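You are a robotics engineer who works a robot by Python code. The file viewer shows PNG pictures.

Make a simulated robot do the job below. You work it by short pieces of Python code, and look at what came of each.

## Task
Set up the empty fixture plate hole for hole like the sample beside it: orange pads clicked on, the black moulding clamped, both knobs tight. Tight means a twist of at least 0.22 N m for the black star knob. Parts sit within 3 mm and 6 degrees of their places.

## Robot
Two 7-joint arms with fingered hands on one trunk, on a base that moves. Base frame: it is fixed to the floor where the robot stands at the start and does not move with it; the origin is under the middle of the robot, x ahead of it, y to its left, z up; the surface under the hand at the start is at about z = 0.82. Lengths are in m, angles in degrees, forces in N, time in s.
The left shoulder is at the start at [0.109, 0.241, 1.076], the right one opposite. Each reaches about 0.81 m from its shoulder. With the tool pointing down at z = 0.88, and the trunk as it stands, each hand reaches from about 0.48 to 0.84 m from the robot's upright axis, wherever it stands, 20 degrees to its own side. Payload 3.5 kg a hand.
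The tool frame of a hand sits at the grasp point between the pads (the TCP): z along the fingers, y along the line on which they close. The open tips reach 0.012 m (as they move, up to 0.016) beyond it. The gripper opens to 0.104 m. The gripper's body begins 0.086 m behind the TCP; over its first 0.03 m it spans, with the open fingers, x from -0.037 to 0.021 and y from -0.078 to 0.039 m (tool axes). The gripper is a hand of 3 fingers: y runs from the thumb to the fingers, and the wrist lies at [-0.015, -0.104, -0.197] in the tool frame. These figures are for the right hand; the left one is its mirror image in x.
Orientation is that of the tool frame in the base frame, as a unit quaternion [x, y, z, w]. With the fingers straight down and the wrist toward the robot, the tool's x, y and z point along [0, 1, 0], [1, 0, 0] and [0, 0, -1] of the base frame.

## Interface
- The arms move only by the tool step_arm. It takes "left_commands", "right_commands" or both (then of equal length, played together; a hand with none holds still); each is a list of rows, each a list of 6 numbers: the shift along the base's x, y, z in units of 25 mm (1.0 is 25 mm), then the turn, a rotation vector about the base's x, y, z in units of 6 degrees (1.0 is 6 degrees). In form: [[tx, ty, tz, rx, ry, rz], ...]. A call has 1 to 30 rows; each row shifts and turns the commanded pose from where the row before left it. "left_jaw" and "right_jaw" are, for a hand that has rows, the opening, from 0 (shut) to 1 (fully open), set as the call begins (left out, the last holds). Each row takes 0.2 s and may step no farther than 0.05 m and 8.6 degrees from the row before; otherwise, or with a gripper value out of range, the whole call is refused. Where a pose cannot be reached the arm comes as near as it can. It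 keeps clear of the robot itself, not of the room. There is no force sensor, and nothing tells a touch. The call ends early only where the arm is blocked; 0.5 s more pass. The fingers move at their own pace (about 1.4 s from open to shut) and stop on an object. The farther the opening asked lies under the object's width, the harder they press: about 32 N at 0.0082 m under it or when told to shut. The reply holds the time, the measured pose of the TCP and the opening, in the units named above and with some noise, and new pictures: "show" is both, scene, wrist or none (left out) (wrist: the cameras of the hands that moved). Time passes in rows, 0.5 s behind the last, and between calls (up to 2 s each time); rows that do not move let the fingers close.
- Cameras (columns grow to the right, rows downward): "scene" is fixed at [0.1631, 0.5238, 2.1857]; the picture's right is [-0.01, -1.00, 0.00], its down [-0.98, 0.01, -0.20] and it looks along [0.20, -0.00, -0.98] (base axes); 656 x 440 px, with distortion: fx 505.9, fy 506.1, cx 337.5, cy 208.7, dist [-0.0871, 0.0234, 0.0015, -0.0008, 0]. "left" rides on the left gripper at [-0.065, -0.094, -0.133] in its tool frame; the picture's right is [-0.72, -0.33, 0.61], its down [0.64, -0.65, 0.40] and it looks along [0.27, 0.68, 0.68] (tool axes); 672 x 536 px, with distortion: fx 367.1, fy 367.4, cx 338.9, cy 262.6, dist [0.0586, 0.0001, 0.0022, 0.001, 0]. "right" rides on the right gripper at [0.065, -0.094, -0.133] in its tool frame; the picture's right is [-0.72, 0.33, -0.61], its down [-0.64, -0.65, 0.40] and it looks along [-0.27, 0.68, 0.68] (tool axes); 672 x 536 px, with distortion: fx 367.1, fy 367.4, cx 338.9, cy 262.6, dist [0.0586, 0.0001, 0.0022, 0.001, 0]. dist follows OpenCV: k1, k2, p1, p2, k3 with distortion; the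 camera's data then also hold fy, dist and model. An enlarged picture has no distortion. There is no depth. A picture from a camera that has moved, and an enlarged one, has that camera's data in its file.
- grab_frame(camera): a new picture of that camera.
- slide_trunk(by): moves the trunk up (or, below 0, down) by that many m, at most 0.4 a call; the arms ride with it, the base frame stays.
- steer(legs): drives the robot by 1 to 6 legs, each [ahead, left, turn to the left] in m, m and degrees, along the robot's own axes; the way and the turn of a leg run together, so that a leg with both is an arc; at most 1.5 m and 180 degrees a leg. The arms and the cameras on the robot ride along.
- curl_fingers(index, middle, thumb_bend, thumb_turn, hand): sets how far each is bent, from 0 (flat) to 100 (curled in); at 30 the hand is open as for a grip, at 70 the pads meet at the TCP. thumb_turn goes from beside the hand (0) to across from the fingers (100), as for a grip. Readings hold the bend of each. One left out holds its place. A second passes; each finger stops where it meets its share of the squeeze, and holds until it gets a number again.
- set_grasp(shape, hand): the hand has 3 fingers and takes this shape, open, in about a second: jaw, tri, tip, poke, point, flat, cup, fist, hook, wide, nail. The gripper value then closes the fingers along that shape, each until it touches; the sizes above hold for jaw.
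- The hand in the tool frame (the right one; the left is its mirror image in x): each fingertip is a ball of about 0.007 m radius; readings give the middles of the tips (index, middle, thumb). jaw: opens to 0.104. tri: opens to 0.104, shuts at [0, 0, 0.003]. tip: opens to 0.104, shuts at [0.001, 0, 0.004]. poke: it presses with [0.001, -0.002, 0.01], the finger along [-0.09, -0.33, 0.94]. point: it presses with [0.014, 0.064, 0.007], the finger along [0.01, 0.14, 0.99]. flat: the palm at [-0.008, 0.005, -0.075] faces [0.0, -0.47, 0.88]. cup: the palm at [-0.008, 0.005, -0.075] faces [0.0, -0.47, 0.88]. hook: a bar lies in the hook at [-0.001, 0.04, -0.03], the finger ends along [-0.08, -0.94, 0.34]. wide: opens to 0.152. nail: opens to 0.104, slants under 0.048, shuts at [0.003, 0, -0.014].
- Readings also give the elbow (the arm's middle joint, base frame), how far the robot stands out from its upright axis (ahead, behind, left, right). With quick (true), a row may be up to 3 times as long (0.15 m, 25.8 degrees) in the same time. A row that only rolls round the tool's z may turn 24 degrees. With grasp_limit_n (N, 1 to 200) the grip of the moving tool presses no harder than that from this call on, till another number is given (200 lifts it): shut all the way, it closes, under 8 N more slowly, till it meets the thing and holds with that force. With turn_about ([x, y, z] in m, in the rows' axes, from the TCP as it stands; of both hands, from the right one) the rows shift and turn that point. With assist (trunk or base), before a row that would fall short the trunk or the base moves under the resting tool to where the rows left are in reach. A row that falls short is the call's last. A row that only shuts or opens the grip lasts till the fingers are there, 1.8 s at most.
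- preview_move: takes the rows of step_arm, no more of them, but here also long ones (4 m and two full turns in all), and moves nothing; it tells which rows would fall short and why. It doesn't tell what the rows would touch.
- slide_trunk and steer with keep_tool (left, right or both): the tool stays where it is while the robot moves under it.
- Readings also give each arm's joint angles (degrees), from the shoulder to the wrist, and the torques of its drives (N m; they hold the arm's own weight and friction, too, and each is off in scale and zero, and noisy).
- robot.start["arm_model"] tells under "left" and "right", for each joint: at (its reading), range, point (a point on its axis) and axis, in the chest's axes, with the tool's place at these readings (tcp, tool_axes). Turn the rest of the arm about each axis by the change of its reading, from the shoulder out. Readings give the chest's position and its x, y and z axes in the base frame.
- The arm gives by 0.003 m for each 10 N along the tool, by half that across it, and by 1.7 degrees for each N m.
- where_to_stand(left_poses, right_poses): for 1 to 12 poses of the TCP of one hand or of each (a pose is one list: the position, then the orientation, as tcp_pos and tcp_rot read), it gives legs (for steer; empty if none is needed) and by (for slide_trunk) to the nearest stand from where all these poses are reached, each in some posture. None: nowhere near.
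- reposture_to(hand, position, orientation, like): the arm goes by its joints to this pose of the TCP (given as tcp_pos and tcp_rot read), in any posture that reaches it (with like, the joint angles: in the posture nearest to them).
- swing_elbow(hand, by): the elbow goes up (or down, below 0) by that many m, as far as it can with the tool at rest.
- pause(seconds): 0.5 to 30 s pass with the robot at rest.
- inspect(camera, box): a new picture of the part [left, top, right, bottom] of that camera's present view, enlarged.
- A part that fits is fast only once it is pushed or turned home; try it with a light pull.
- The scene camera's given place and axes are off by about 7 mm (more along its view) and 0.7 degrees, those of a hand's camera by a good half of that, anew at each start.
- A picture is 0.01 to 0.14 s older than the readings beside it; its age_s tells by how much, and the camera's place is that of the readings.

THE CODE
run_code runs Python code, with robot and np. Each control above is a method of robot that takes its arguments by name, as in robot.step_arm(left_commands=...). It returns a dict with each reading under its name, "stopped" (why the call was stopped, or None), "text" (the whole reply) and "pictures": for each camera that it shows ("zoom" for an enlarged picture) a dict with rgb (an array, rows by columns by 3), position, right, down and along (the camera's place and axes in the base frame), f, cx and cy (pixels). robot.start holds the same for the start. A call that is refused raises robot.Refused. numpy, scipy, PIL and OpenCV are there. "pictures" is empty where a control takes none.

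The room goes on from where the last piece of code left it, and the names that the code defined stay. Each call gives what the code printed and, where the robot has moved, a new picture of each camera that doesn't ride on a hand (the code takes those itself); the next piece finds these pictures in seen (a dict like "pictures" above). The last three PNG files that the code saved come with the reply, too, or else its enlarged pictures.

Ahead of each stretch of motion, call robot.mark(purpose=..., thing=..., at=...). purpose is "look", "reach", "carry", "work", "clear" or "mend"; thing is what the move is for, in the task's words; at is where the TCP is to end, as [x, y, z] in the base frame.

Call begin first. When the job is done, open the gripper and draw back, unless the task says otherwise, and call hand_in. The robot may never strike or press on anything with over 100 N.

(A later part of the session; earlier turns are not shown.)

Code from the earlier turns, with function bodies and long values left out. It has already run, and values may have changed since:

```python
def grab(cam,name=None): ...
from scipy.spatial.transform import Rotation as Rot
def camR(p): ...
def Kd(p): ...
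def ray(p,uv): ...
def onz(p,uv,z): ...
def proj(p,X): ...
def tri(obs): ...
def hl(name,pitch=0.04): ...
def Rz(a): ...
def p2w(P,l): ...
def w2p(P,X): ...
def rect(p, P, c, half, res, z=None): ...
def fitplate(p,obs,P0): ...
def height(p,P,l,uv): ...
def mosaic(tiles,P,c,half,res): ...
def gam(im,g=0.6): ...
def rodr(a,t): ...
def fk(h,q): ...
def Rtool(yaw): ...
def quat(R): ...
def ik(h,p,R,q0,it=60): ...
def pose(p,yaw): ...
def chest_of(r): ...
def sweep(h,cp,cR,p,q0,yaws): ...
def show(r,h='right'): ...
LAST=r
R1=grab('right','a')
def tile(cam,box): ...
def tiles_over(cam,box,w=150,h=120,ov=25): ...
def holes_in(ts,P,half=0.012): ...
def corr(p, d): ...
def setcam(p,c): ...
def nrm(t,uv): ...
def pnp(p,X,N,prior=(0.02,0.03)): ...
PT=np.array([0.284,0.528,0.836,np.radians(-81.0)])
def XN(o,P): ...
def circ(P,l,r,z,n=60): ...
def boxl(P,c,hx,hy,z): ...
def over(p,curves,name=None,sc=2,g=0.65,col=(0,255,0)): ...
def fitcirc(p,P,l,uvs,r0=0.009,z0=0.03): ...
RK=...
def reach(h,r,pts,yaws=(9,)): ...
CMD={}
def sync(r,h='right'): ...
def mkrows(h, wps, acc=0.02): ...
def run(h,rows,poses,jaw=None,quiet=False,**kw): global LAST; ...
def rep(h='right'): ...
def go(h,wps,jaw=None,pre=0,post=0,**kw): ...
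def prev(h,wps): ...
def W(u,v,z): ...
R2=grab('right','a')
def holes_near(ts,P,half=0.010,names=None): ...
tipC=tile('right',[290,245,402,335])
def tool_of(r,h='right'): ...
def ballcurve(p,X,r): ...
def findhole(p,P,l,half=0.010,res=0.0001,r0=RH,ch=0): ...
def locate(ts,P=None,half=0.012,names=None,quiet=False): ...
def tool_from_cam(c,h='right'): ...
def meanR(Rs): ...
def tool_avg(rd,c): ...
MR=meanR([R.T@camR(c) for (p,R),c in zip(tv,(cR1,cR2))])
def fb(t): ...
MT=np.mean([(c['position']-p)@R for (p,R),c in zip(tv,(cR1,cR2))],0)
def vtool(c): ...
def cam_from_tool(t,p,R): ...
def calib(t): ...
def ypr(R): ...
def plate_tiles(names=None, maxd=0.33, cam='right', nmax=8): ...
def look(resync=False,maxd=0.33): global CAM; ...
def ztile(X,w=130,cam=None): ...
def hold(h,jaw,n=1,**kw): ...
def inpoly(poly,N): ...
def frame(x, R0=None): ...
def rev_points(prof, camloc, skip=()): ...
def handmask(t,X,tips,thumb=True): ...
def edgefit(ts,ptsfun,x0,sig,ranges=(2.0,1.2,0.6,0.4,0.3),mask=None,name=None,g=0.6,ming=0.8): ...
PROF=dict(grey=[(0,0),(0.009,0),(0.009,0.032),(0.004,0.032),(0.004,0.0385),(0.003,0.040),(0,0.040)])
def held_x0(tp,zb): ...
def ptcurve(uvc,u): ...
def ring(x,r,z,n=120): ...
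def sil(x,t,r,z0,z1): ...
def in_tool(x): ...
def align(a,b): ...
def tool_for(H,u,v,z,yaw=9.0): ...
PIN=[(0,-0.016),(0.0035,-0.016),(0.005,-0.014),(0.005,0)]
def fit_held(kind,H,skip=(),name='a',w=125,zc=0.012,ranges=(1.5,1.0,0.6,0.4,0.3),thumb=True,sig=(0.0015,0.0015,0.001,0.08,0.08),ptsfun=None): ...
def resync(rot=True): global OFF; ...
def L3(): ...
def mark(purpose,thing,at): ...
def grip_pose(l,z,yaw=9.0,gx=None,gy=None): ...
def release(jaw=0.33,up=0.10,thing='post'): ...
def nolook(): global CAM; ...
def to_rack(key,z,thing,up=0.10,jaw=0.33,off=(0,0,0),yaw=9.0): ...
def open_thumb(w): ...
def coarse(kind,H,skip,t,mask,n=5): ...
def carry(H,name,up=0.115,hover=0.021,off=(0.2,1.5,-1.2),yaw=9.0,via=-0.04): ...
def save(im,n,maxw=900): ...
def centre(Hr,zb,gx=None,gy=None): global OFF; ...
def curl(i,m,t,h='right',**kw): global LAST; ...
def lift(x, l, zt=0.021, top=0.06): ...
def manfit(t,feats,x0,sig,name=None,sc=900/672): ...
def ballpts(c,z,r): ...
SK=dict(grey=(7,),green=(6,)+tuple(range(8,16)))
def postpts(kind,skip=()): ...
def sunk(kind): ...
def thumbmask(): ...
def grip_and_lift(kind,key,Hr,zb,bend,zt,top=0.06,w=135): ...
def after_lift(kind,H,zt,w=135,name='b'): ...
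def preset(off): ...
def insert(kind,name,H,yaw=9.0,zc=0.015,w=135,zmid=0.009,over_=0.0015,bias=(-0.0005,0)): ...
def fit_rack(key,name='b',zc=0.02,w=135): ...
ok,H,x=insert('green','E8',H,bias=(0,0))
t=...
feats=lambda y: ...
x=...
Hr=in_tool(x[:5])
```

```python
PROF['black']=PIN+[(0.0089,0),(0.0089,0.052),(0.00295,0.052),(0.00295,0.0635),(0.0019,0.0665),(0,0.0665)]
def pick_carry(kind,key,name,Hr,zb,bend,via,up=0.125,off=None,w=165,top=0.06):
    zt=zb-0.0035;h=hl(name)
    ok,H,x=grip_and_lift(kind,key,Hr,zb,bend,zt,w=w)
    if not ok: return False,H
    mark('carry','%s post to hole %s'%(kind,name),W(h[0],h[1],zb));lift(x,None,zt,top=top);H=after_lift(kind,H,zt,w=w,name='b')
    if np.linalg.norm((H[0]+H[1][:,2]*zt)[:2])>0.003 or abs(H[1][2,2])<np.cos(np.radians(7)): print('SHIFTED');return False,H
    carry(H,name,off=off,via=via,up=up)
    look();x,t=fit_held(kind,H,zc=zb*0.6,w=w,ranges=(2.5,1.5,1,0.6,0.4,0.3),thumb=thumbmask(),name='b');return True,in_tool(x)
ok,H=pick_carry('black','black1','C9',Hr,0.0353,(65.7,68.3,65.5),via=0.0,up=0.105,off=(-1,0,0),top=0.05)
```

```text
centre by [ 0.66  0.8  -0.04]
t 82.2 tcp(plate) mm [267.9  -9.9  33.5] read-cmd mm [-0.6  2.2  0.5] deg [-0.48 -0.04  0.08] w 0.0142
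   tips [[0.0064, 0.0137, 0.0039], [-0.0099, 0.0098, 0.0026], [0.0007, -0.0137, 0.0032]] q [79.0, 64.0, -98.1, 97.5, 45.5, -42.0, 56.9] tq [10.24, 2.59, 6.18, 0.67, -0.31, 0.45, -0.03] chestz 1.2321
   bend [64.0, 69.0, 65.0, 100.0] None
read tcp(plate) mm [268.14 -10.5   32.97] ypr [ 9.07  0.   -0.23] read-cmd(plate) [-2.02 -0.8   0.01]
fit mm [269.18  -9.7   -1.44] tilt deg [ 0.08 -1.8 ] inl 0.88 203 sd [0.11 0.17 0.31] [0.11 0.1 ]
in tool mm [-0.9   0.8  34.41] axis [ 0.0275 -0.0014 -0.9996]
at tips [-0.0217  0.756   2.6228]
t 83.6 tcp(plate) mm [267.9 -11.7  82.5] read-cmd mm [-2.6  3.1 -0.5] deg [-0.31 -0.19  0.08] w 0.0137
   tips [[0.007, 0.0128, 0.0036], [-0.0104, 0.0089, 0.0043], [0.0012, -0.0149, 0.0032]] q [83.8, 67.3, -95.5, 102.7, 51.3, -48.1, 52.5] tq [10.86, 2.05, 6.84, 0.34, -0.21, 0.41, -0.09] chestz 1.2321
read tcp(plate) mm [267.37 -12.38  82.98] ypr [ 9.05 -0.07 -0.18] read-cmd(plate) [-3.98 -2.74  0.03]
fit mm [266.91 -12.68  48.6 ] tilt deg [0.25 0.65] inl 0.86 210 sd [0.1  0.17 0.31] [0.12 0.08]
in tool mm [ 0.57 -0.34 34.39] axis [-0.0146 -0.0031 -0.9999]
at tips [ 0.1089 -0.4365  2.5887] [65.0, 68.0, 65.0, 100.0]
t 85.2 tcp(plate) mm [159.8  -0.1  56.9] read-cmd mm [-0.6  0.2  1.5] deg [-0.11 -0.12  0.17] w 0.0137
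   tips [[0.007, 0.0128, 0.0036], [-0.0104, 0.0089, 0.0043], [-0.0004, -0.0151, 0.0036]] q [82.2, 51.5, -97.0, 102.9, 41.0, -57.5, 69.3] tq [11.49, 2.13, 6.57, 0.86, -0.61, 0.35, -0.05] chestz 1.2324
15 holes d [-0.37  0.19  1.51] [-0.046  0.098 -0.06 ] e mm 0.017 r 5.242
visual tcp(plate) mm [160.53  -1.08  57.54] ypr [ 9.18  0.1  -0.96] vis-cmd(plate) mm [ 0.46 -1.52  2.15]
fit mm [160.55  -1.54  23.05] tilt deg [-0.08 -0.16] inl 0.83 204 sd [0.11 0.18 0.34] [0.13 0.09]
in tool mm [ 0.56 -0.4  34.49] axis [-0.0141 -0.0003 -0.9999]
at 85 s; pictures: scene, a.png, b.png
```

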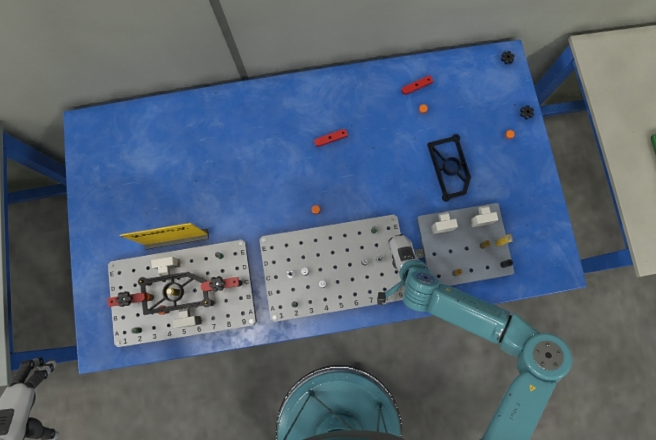

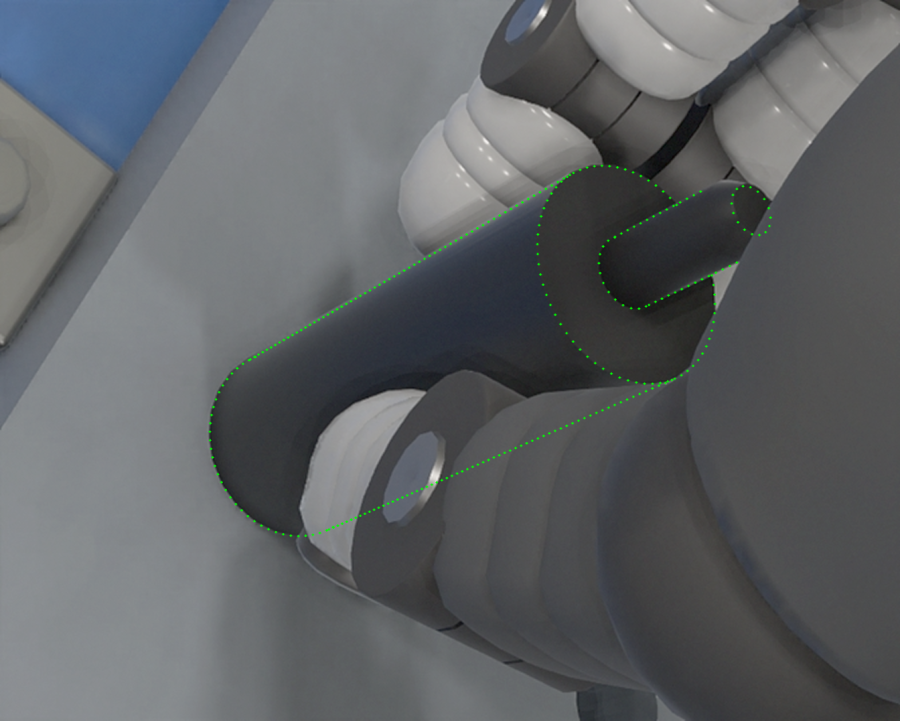

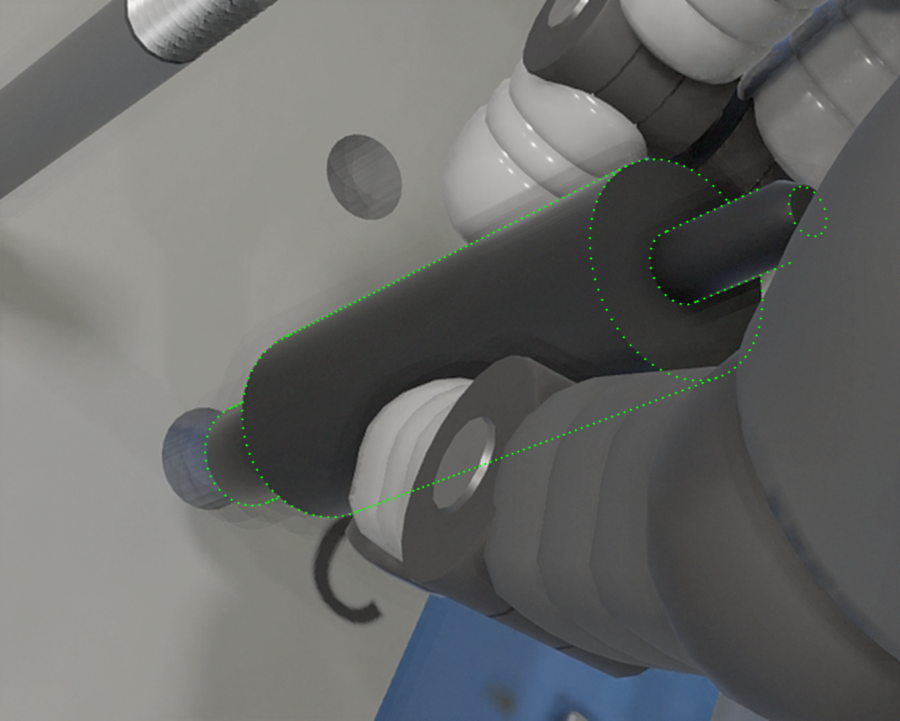

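```python
ok,H,x=insert('black','C9',H,bias=(0,0),zc=0.03,w=165);print(ok)
def tool_at_x(t,uv,xx):
    n=nrm(t,uv);d=MR@np.r_[n,1];s=(xx-MT[0])/d[0];return np.round((MT+d*s)*1000,1)
print('index dip',tool_at_x(tipC,(318,91),0.0135),'pip',tool_at_x(R2,(378,225),0.0145),'prox edge',tool_at_x(R2,(400,205),0.012),tool_at_x(R2,(440,183),0.014))
print('thumb ip',tool_at_x(R2,(309,383),0.009))
print('open: dip',tool_at_x(R1,(367,237),0.0135),'pip',tool_at_x(R1,(385,217),0.0145))
```

```text
OFF [ 2.1  -1.92  3.8 ]
13 holes d [-0.88 -0.12 -0.56] [-0.024  0.059  0.036] e mm 0.014 r 5.242
visual tcp(plate) mm [159.64   1.    42.21] ypr [ 9.16  0.12 -0.93] vis-cmd(plate) mm [-0.43  0.59 -1.28]
fit mm [159.81   0.13   7.43] tilt deg [-1.09 -0.25] inl 0.81 191 sd [0.1  0.16 0.3 ] [0.12 0.09]
in tool mm [ 0.4  -0.79 34.77] axis [-0.012   0.017  -0.9998]
12 holes d [-0.12 -0.27  1.27] [0.001 0.057 0.033] e mm 0.013 r 5.243
visual tcp(plate) mm [159.35   1.04  34.33] ypr [ 9.18 -0.07 -0.92] vis-cmd(plate) mm [-0.81  0.7  -0.23]
fit mm [159.87   0.16   0.43] tilt deg [-0.31 -0.23] inl 0.81 174 sd [0.13 0.19 0.37] [0.14 0.1 ]
in tool mm [ 0.03 -0.92 33.9 ] axis [-0.012   0.0066 -0.9999]
True
index dip [13.5 33.9 -7.7] pip [ 14.5  44.7 -30.3] prox edge [ 12.   57.6 -38.6] [ 14.   45.3 -66.5]
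thumb ip [  9.  -35.4 -18.9]
open: dip [ 13.5  42.2 -22.4] pip [ 14.5  48.4 -33.7]
at 88 s; pictures: scene, a.png
```

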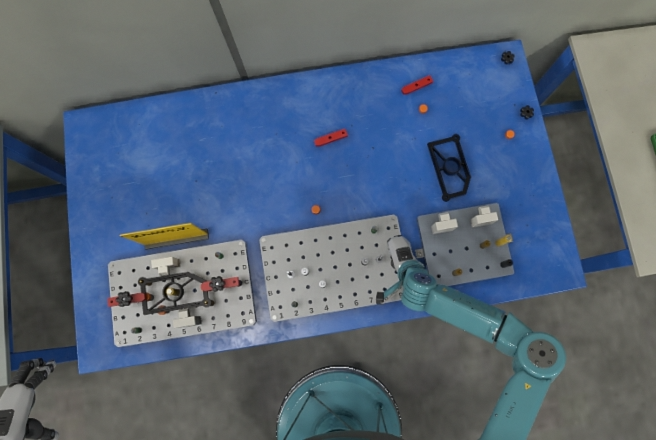

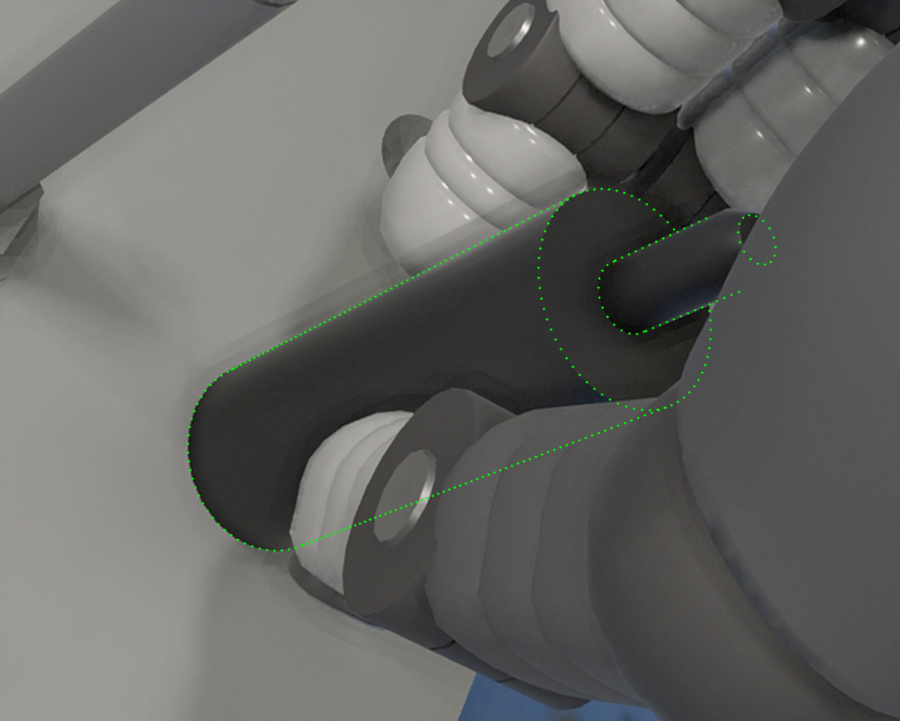

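```python
release(0.31)
r=to_rack('yellow',0.063,'yellow post in the rack',off=(-1,0.5,-1),jaw=0.31,up=0.125)
nolook();t=ztile(W(0.45,-0.01,0.05),w=200,cam=CAM)
over(t,[circ(PT,RK['yellow'],0.009,-0.002),circ(PT,RK['yellow'],0.009,0.083),circ(PT,RK['yellow'],0.006,0.087)],'b',g=0.6);
```

```text
t 91.3 tcp(plate) mm [446.5  -9.3  61. ] read-cmd mm [ 0.8  3.1 -2. ] deg [-0.39 -0.27  0.17] w 0.0337
   tips [[0.0068, 0.0228, 0.0037], [-0.0108, 0.0226, 0.0047], [0.0009, -0.0243, 0.0033]] q [83.3, 73.7, -98.8, 74.1, 90.3, -31.5, 2.4] tq [8.82, 2.67, 5.55, -0.57, 0.0, 0.64, 0.03] chestz 1.2302
read tcp(plate) mm [446.77  -9.71  62.08] ypr [ 9.06 -0.15 -0.23] read-cmd(plate) [-2.73  0.79 -0.92]
at 91 s; pictures: scene, b.png
```

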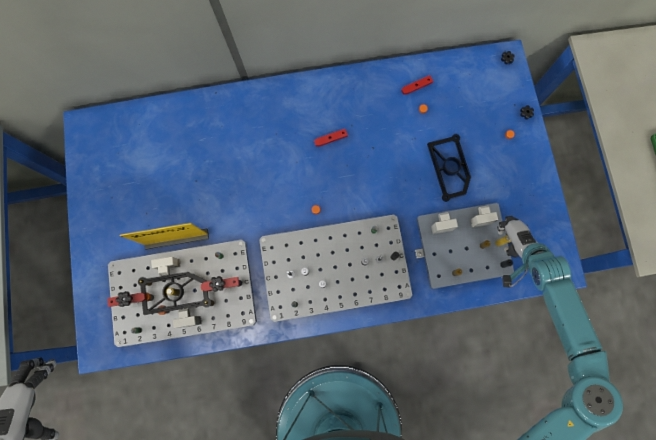

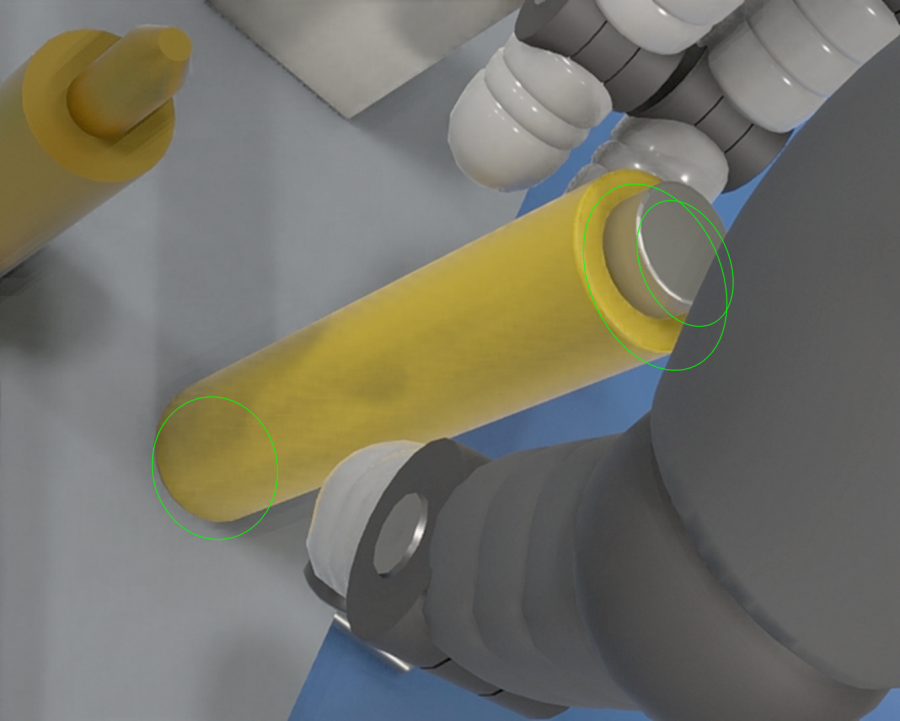

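```python
feats=lambda y:[(('c',y[5],0),[(155,450),(160,415),(180,393),(165,487),(190,512),(220,522)]),(('c',y[5],y[6]),[(573,235),(585,190),(620,170),(585,285),(620,335),(660,353)]),(('s',y[5],0,0.08),[(300,328),(450,255),(550,205),(280,503),(500,418),(620,370)]),(('c',y[7],y[8]),[(603,240),(612,210),(615,285),(650,316)]),(('c',y[7],y[9]),[(635,225),(645,195),(672,182),(650,275),(685,304),(710,202)])]
x=manfit(t,feats,[0.449,-0.0085,-0.002,0,0,0.009,0.083,0.006,0.084,0.089],[0.003,0.003,0.0005,0.002,0.002,0.0005,0.003,0.001,0.003,0.003],'a');Hr=in_tool(x[:5])
```

```text
fit [449.14  -8.09  -1.99] [0.05 0.06] [ 8.91 83.47  6.02 84.29 88.87] rms px 0.79 sd [0.19 0.27 0.49] [0.1  0.08] [0.06 0.31 0.07 0.33 0.31]
in tool mm [-2.12  1.45 64.08] axis [-0.005   0.0017 -1.    ]
at 91 s; pictures: a.png
```

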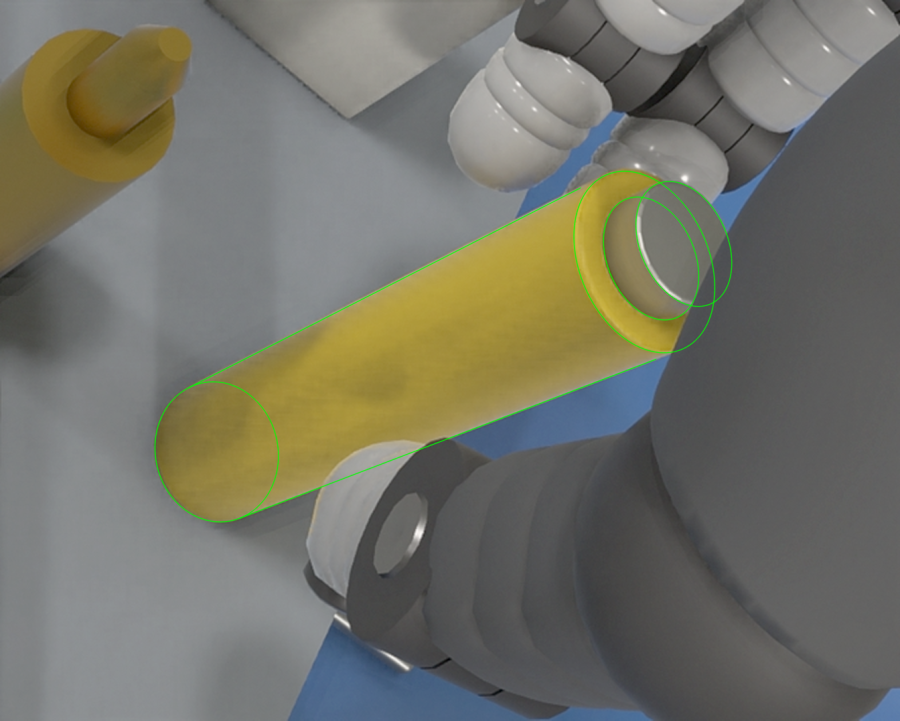

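```python
PROF['yellow']=PIN+[(0.0089,0),(0.0089,0.0833),(0.008,0.0842),(0.006,0.0842),(0.006,0.0887),(0,0.0887)];SK['yellow']=(6,)
GX,GY=-0.0003,0.0003
ok,H=pick_carry('yellow','yellow','C5',Hr,0.064,(65.8,68.4,65.6),via=-0.04,up=0.165,off=(-1.5,-0.5,0.5),top=0.07,w=200)
```

```text
centre by [ 1.82  1.15 -0.08]
t 93.2 tcp(plate) mm [448.9  -8.5  62.6] read-cmd mm [ 0.4  2.5 -0.3] deg [-0.47 -0.2   0.17] w 0.0138
   tips [[0.0057, 0.0139, 0.0038], [-0.0114, 0.0093, 0.0026], [0.0011, -0.0146, 0.0027]] q [83.1, 73.4, -98.5, 73.5, 90.9, -31.6, 1.7] tq [9.07, 3.22, 5.81, -0.45, 0.1, 0.59, -0.09] chestz 1.2303
   bend [65.0, 69.0, 64.0, 100.0] None
read tcp(plate) mm [448.38  -8.7   61.9 ] ypr [ 9.07 -0.08 -0.25] read-cmd(plate) [-2.94  0.65 -1.01]
fit mm [449.47  -8.85   0.47] tilt deg [ 0.56 -0.71] inl 0.87 267 sd [0.09 0.13 0.29] [0.1  0.05]
in tool mm [-0.83 -0.24 61.44] axis [ 0.0081 -0.0082 -0.9999]
at tips [-0.3343 -0.7359  0.9408]
t 94.9 tcp(plate) mm [451.   -6.3 133. ] read-cmd mm [2.2 1.5 0.1] deg [-0.47 -0.2   0.17] w 0.0133
   tips [[0.0057, 0.0139, 0.0038], [-0.0112, 0.0093, 0.0029], [0.0018, -0.0142, 0.0038]] q [89.7, 76.6, -93.6, 77.0, 89.1, -42.9, 1.9] tq [9.49, 1.83, 6.73, -0.11, 0.09, 0.57, -0.03] chestz 1.2303
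read tcp(plate) mm [450.87  -6.78 132.12] ypr [ 9.07 -0.08 -0.22] read-cmd(plate) [-1.28  1.92 -0.8 ]
fit mm [452.83  -4.25  72.38] tilt deg [ 1.75 -1.58] inl 0.75 263 sd [0.11 0.17 0.37] [0.11 0.06]
in tool mm [-1.73  2.45 59.75] axis [ 0.0237 -0.0292 -0.9993]
at tips [-0.3013  0.6893 -0.7053] [64.0, 69.0, 67.0, 100.0]
t 98.6 tcp(plate) mm [-0.7  0.9 79.6] read-cmd mm [ 1.6  0.6 -1.2] deg [-0.25 -0.01 -0.07] w 0.0132
   tips [[0.0057, 0.0139, 0.0038], [-0.0104, 0.0096, 0.003], [0.0018, -0.0142, 0.0038]] q [85.5, 27.9, -96.3, 97.0, 43.7, -70.4, 81.4] tq [12.55, 0.69, 5.61, 1.02, -0.5, 0.08, -0.07] chestz 1.2298
20 holes d [ 1.84 -0.58  0.82] [0.042 0.07  0.062] e mm 0.018 r 5.242
visual tcp(plate) mm [ 0.27  0.1  79.88] ypr [8.95 1.59 1.26] vis-cmd(plate) mm [ 0.59  0.81 -0.94]
fit mm [ 1.79  1.19 19.16] tilt deg [-0.38 -1.19] inl 0.74 269 sd [0.12 0.18 0.42] [0.12 0.06]
in tool mm [-2.85  2.78 60.61] axis [ 0.0428 -0.0212 -0.9989]
at 99 s; pictures: scene, a.png, b.png
```

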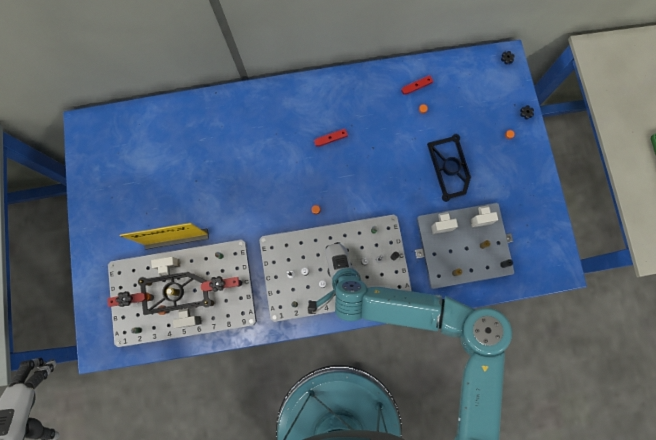

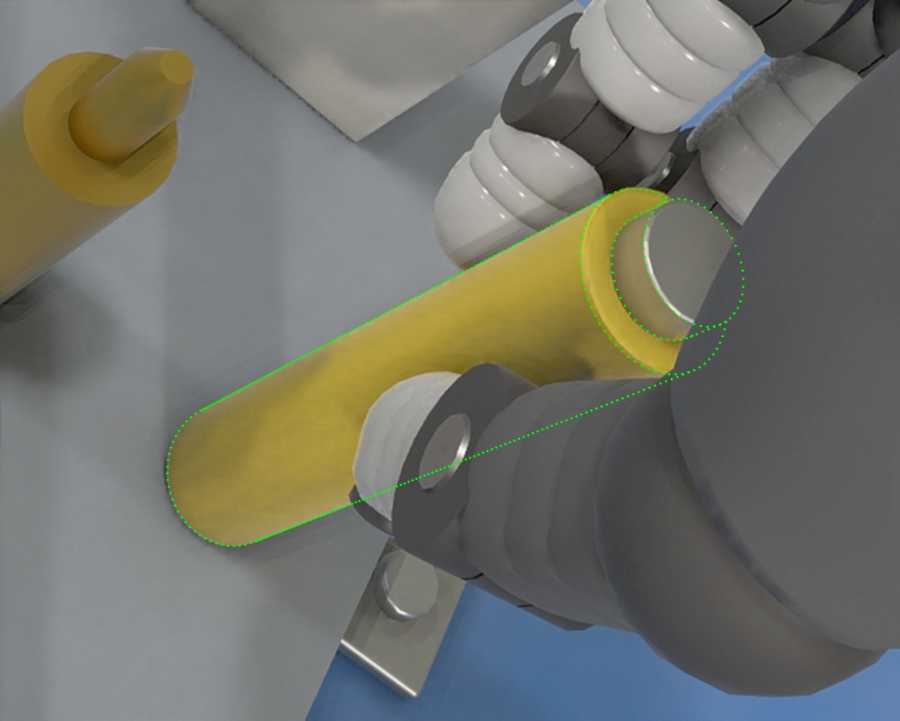

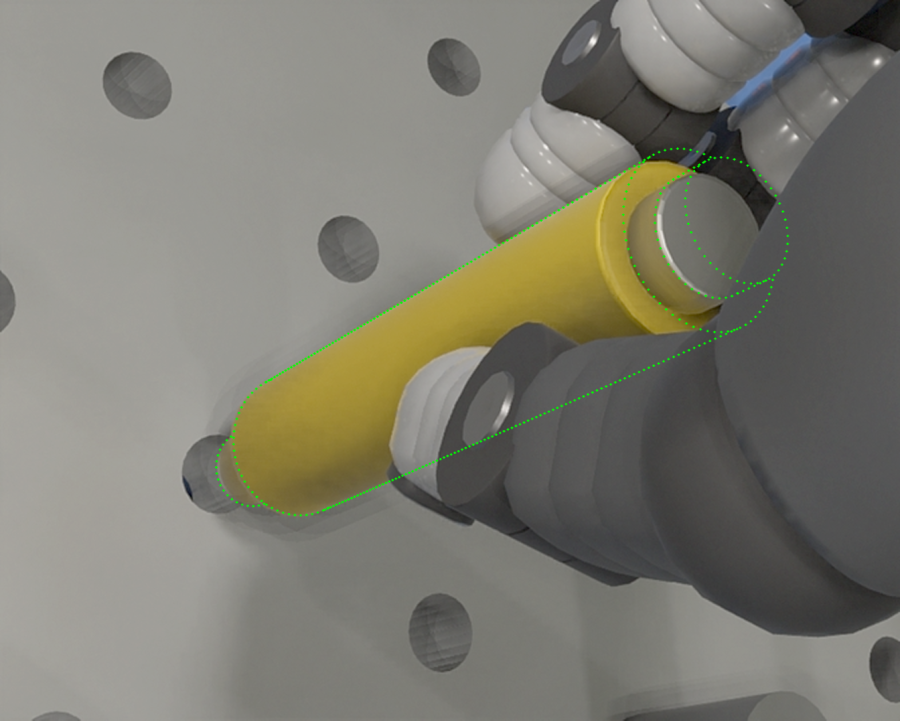

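```python
p,R=vtool(CAM);t=ztile(p+R@H[0]+R@H[1][:,2]*0.0384,w=200,cam=CAM)
a=Rz(PT[3]).T@R@H[1][:,2];xa=np.r_[w2p(PT,p+R@H[0]),Rot.from_matrix(align(np.array([0,0,1.]),a)).as_rotvec()[:2]]
tips=LAST['right_fingertips'];th=thumbmask()
best=[]
for dz,tl in ((-0.003,0),(-0.001,0.03),(-0.002,0.015)):
    x0=xa+np.r_[dz*-0.3,dz*-0.45,dz,tl*0.8+0.005,-tl*0.5+0.005]
    best.append(edgefit(t,postpts('yellow'),x0,[0.003,0.003,0.003,0.1,0.1],ranges=(1.5,1,0.6,0.4,0.3),mask=lambda t,X:handmask(t,X,tips,th),name='abc'[len(best)]));in_tool(best[-1])
```

```text
fit mm [ 2.38  2.14 17.  ] tilt deg [ 1.29 -2.09] inl 0.86 293 sd [0.08 0.13 0.28] [0.08 0.05]
in tool mm [-3.48  3.79 62.74] axis [ 0.0584 -0.0503 -0.997 ]
fit mm [ 2.36  2.12 17.05] tilt deg [ 1.3 -2.1] inl 0.86 293 sd [0.08 0.13 0.29] [0.08 0.05]
in tool mm [-3.47  3.77 62.69] axis [ 0.0585 -0.0505 -0.997 ]
fit mm [ 2.37  2.14 17.02] tilt deg [ 1.3  -2.09] inl 0.86 293 sd [0.08 0.13 0.29] [0.08 0.05]
in tool mm [-3.48  3.78 62.72] axis [ 0.0584 -0.0504 -0.997 ]
at 99 s; pictures: a.png, b.png, c.png
```

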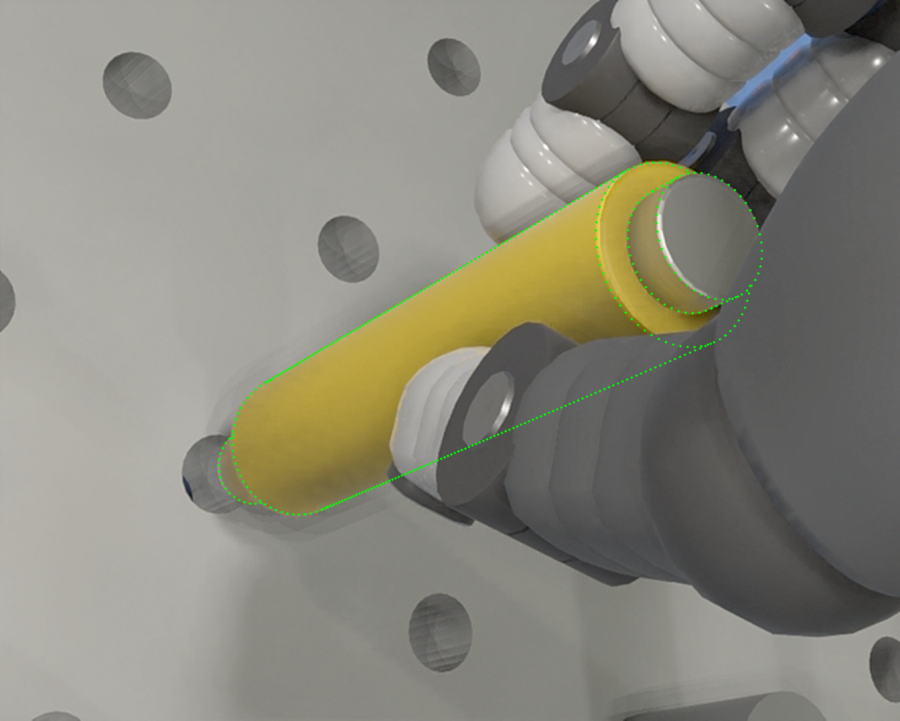

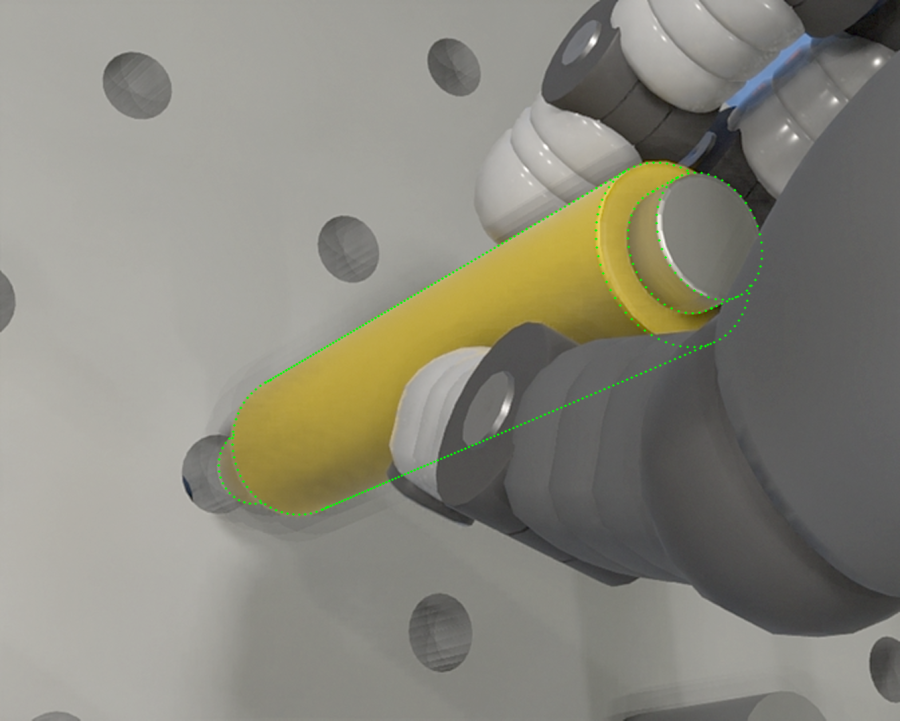

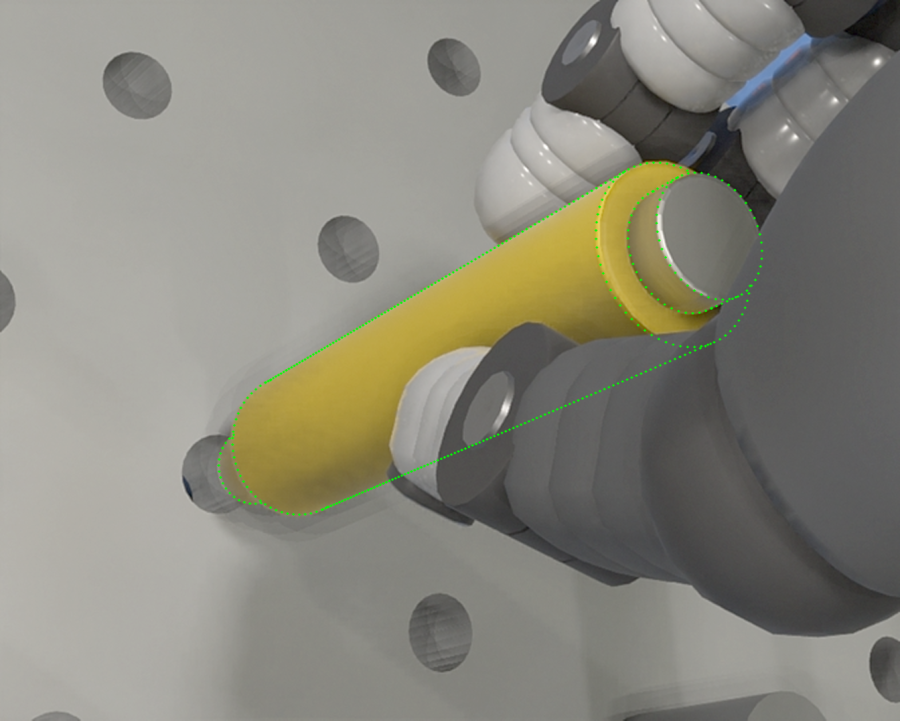

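```python
H=in_tool(best[-1]);resync()
p1,R1_=tool_for(H,0,0,0.0205)
go('right',[(CMD['right'][0]+[0,0,0.002],None,0.003),(p1,R1_,0.003)])
look();x,t=fit_held('yellow',H,zc=0.038,w=200,ranges=(1.5,1,0.6,0.4,0.3),thumb=thumbmask(),name='b');H=in_tool(x)
```

```text
in tool mm [-3.48  3.78 62.72] axis [ 0.0584 -0.0504 -0.997 ]
OFF [ 2.69 -1.11  2.86]
t 99.4 tcp(plate) mm [-0.3 -0.8 83.2] read-cmd mm [-0.2  0.5 -0.2] deg [-0.2  -0.08 -0.15] w 0.0132
   tips [[0.0057, 0.0139, 0.0038], [-0.0104, 0.0096, 0.003], [0.0018, -0.0142, 0.0038]] q [86.4, 28.9, -96.5, 97.0, 46.4, -68.3, 81.1] tq [13.35, 0.43, 6.46, 0.81, -0.4, 0.32, 0.01] chestz 1.2303
20 holes d [ 0.93 -0.11  0.76] [ 0.005 -0.083  0.052] e mm 0.019 r 5.243
visual tcp(plate) mm [ 1.23 -0.48 83.6 ] ypr [8.96 2.88 3.21] vis-cmd(plate) mm [1.03 0.13 0.18]
fit mm [ 0.93  0.3  20.47] tilt deg [0.13 0.12] inl 0.86 290 sd [0.07 0.11 0.26] [0.07 0.04]
in tool mm [-3.23  3.95 62.93] axis [ 0.0539 -0.0525 -0.9972]
at 99 s; pictures: scene, b.png
```

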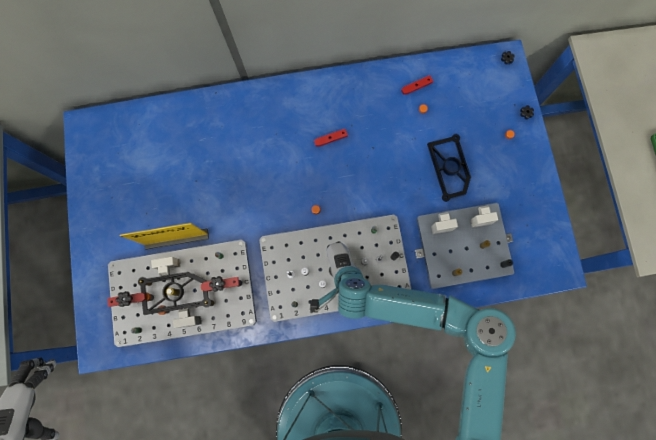

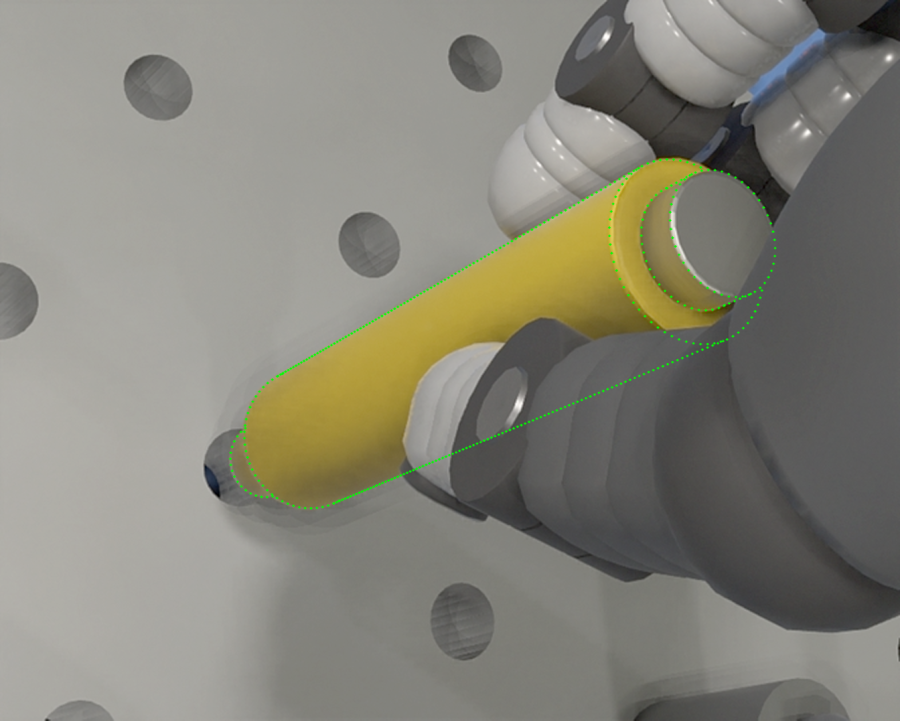

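```python
ok,H,x=insert('yellow','C5',H,bias=(-0.0003,-0.0003),zc=0.038,w=200,over_=0.001);print(ok)
```

```text
OFF [ 3.72 -0.98  3.03]
19 holes d [ 0.66  0.13 -0.04] [ 0.009  0.004 -0.033] e mm 0.016 r 5.242
visual tcp(plate) mm [ 0.1  -1.59 71.77] ypr [8.96 2.88 3.25] vis-cmd(plate) mm [ 0.23 -0.65 -0.37]
fit mm [-0.17 -0.67  8.81] tilt deg [ 0.4  -0.01] inl 0.86 270 sd [0.07 0.12 0.28] [0.08 0.05]
in tool mm [-3.3   4.08 62.74] axis [ 0.0568 -0.0571 -0.9967]
19 holes d [ 0.26 -0.98  1.23] [ 0.073 -0.002 -0.039] e mm 0.018 r 5.242
visual tcp(plate) mm [ 0.02 -1.3  63.5 ] ypr [8.97 2.81 3.29] vis-cmd(plate) mm [ 0.07 -0.7   1.19]
fit mm [-0.27 -0.79  1.14] tilt deg [ 0.13 -0.14] inl 0.86 275 sd [0.07 0.11 0.27] [0.08 0.04]
in tool mm [-3.29  3.57 62.17] axis [ 0.0598 -0.0513 -0.9969]
True
at 102 s; pictures: scene, a.png
```

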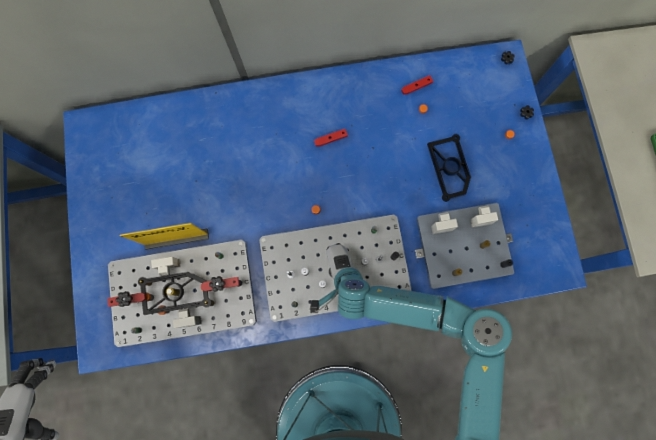

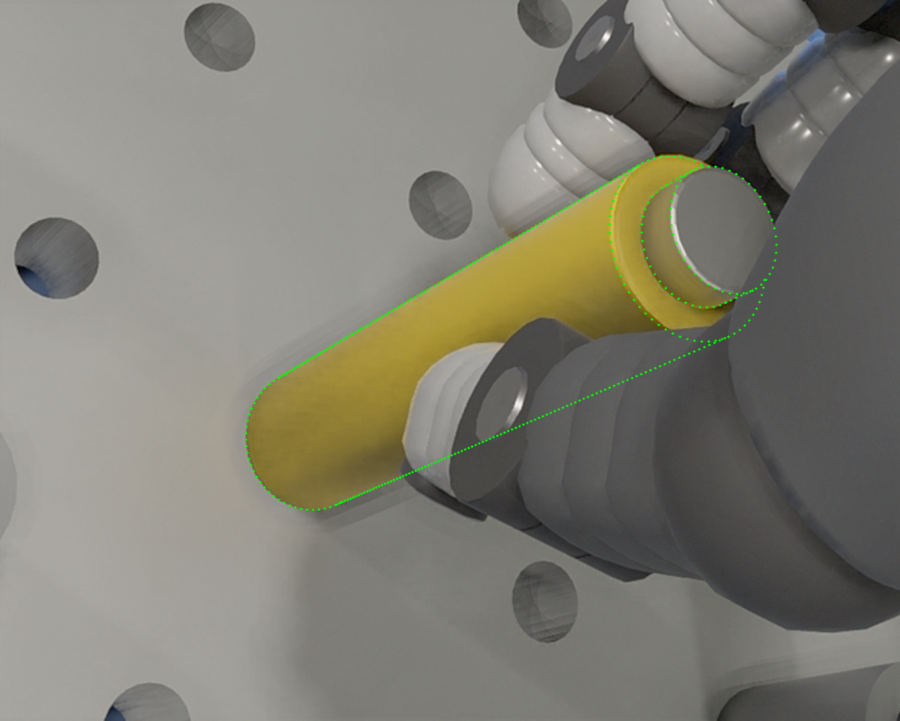

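```python
release(0.31)
r=to_rack('black2',0.033,'black post in the rack',off=(-2.5,0,-0.5),jaw=0.31,up=0.13)
nolook();x,Hr=fit_rack('black2',zc=0.032,w=165,name='c')
if np.linalg.norm(Hr[0][:2])<0.005 and abs(Hr[0][2]-0.035)<0.004:
    ok,H=pick_carry('black','black2','C1',Hr,0.0353,(65.8,68.4,65.6),via=-0.055,up=0.15,off=(0,0,0),top=0.07)
```

```text
t 106.4 tcp(plate) mm [450.6 -70.6  34. ] read-cmd mm [-0.1 -0.9  1. ] deg [-0.17  0.15  0.17] w 0.0315
   tips [[0.0071, 0.024, 0.0044], [-0.0106, 0.023, 0.0036], [0.0003, -0.0241, 0.003]] q [78.9, 82.8, -100.9, 85.2, 85.3, -25.0, 7.0] tq [7.25, 3.78, 5.99, -0.16, -0.03, 0.57, 0.0] chestz 1.2292
read tcp(plate) mm [450.12 -71.31  33.66] ypr [ 9.12  0.08 -0.02] read-cmd(plate) [ 0.42 -1.01  0.66]
fit mm [448.84 -68.4   -1.96] tilt deg [-0.1   0.05] inl 0.85 281 sd [0.07 0.11 0.19] [0.09 0.07]
in tool mm [ 1.29  2.96 35.62] axis [-0.0013  0.0004 -1.    ]
centre by [-1.59  2.66 -0.32]
t 108.4 tcp(plate) mm [448.6 -68.9  32.8] read-cmd mm [-1.2 -0.7  0.1] deg [-0.09  0.07  0.41] w 0.0139
   tips [[0.006, 0.0138, 0.0037], [-0.0103, 0.0107, 0.0041], [0.0005, -0.0141, 0.0022]] q [83.1, 81.9, -106.1, 84.5, 85.9, -24.1, 7.2] tq [7.49, 3.26, 5.52, -0.52, 0.05, 0.5, -0.07] chestz 1.2299
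   bend [65.0, 67.0, 66.0, 100.0] None
read tcp(plate) mm [448.84 -69.27  32.83] ypr [ 9.19  0.05 -0.03] read-cmd(plate) [ 0.73 -1.63  0.15]
fit mm [448.57 -68.43  -1.67] tilt deg [-0.06 -0.  ] inl 0.8 205 sd [0.11 0.18 0.33] [0.12 0.1 ]
in tool mm [ 0.29  0.87 34.5 ] axis [-0.0004  0.0002 -1.    ]
at tips [0.2765 0.8771 2.7017]
t 110.1 tcp(plate) mm [449.3 -69.3 103.4] read-cmd mm [-1.5 -1.4  0.7] deg [-0.09  0.07  0.41] w 0.0135
   tips [[0.0045, 0.0126, 0.005], [-0.0126, 0.0088, 0.0041], [0.0, -0.0145, 0.0021]] q [89.0, 87.1, -99.2, 90.6, 85.1, -36.9, 6.8] tq [6.95, 1.94, 6.54, -0.16, 0.15, 0.71, -0.07] chestz 1.2299
read tcp(plate) mm [449.5  -69.26 103.02] ypr [ 9.17  0.04 -0.07] read-cmd(plate) [ 1.39 -1.58  0.34]
fit mm [451.39 -71.25  68.13] tilt deg [-2.9  -2.56] inl 0.82 234 sd [0.09 0.15 0.27] [0.11 0.08]
in tool mm [-1.84 -1.97 34.9 ] axis [ 0.0432  0.0501 -0.9978]
at tips [-0.4694 -0.3767  3.1676] [64.0, 69.0, 64.0, 100.0]
t 114.4 tcp(plate) mm [-160.8    0.5   54.9] read-cmd mm [ 0.2  0.5 -1.1] deg [-0.2   0.14  0.08] w 0.0137
   tips [[0.0045, 0.0126, 0.005], [-0.0126, 0.0088, 0.0041], [0.0, -0.0145, 0.0021]] q [82.4, -0.5, -99.5, 74.2, 38.1, -70.8, 90.2] tq [13.83, -1.55, 5.7, 0.88, -0.74, 0.19, 0.02] chestz 1.2299
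9 holes d [ 0.28 -0.96  1.46] [-0.058  0.117  0.038] e mm 0.011 r 5.245
visual tcp(plate) mm [-158.91    0.91   55.74] ypr [ 9.13 -2.73  2.37] vis-cmd(plate) mm [ 1.43  0.69 -0.26]
fit mm [-158.06    0.46   20.45] tilt deg [-0.5  -0.88] inl 0.85 249 sd [0.07 0.13 0.22] [0.1  0.07]
in tool mm [-2.3  -2.13 35.16] axis [ 0.0566  0.0565 -0.9968]
at 114 s; pictures: scene, c.png, a.png, b.png
```

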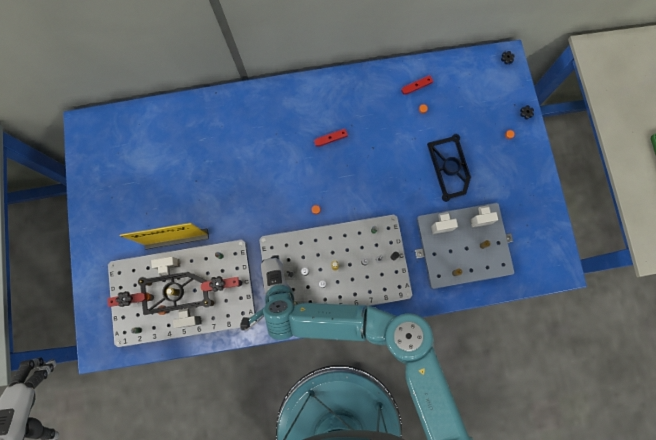

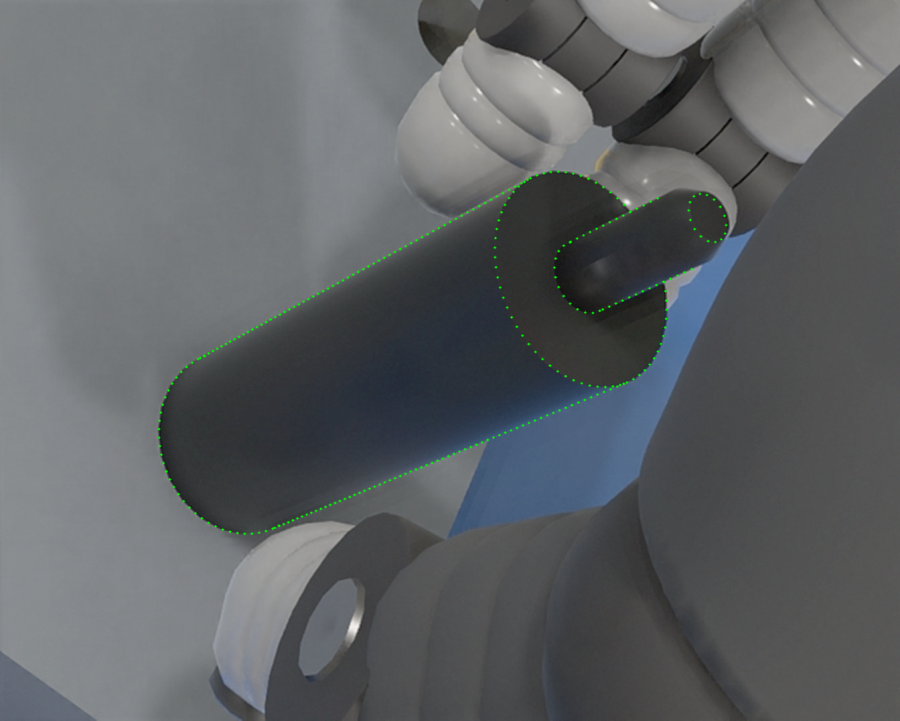

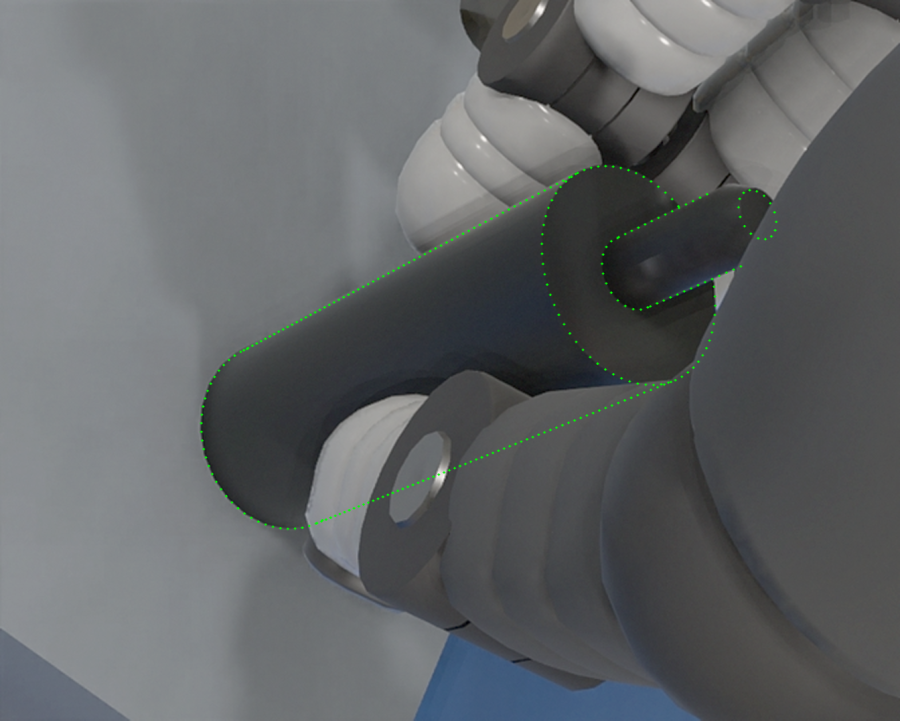

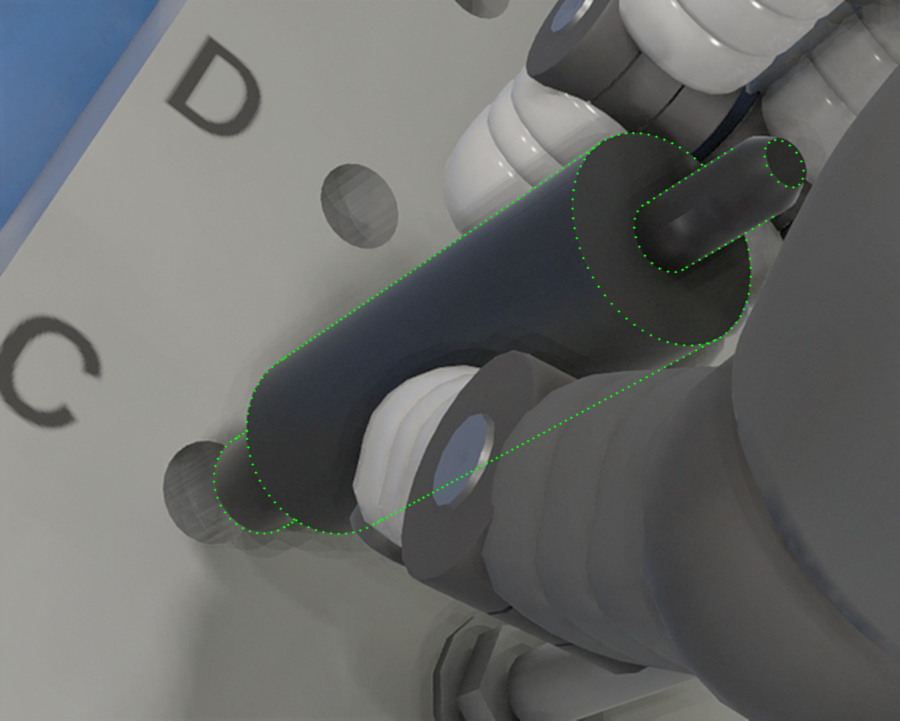

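```python
ok,H,x=insert('black','C1',H,bias=(-0.0005,0),zc=0.03,w=165);print(ok)
```

```text
OFF [ 5.14 -0.28  2.77]
6 holes d [1.71 0.29 1.27] [0.004 0.005 0.126] e mm 0.01 r 5.242
visual tcp(plate) mm [-159.81    0.45   43.69] ypr [ 9.12 -3.39  3.28] vis-cmd(plate) mm [ 0.99  0.31 -0.6 ]
fit mm [-159.97    0.04    8.3 ] tilt deg [-0.62  0.88] inl 0.89 216 sd [0.07 0.15 0.24] [0.11 0.08]
in tool mm [-1.86 -2.5  35.26] axis [ 0.0417  0.07   -0.9967]
7 holes d [ 1.93 -0.88  0.66] [ 0.018  0.034 -0.051] e mm 0.013 r 5.245
visual tcp(plate) mm [-160.22    0.32   35.73] ypr [ 9.11 -3.43  3.3 ] vis-cmd(plate) mm [0.59 0.2  1.23]
fit mm [-160.02    0.07    0.59] tilt deg [-0.36  0.22] inl 0.92 215 sd [0.07 0.14 0.24] [0.1  0.08]
in tool mm [-2.22 -2.35 34.99] axis [ 0.0537  0.0661 -0.9964]
True
at 117 s; pictures: scene, a.png
```

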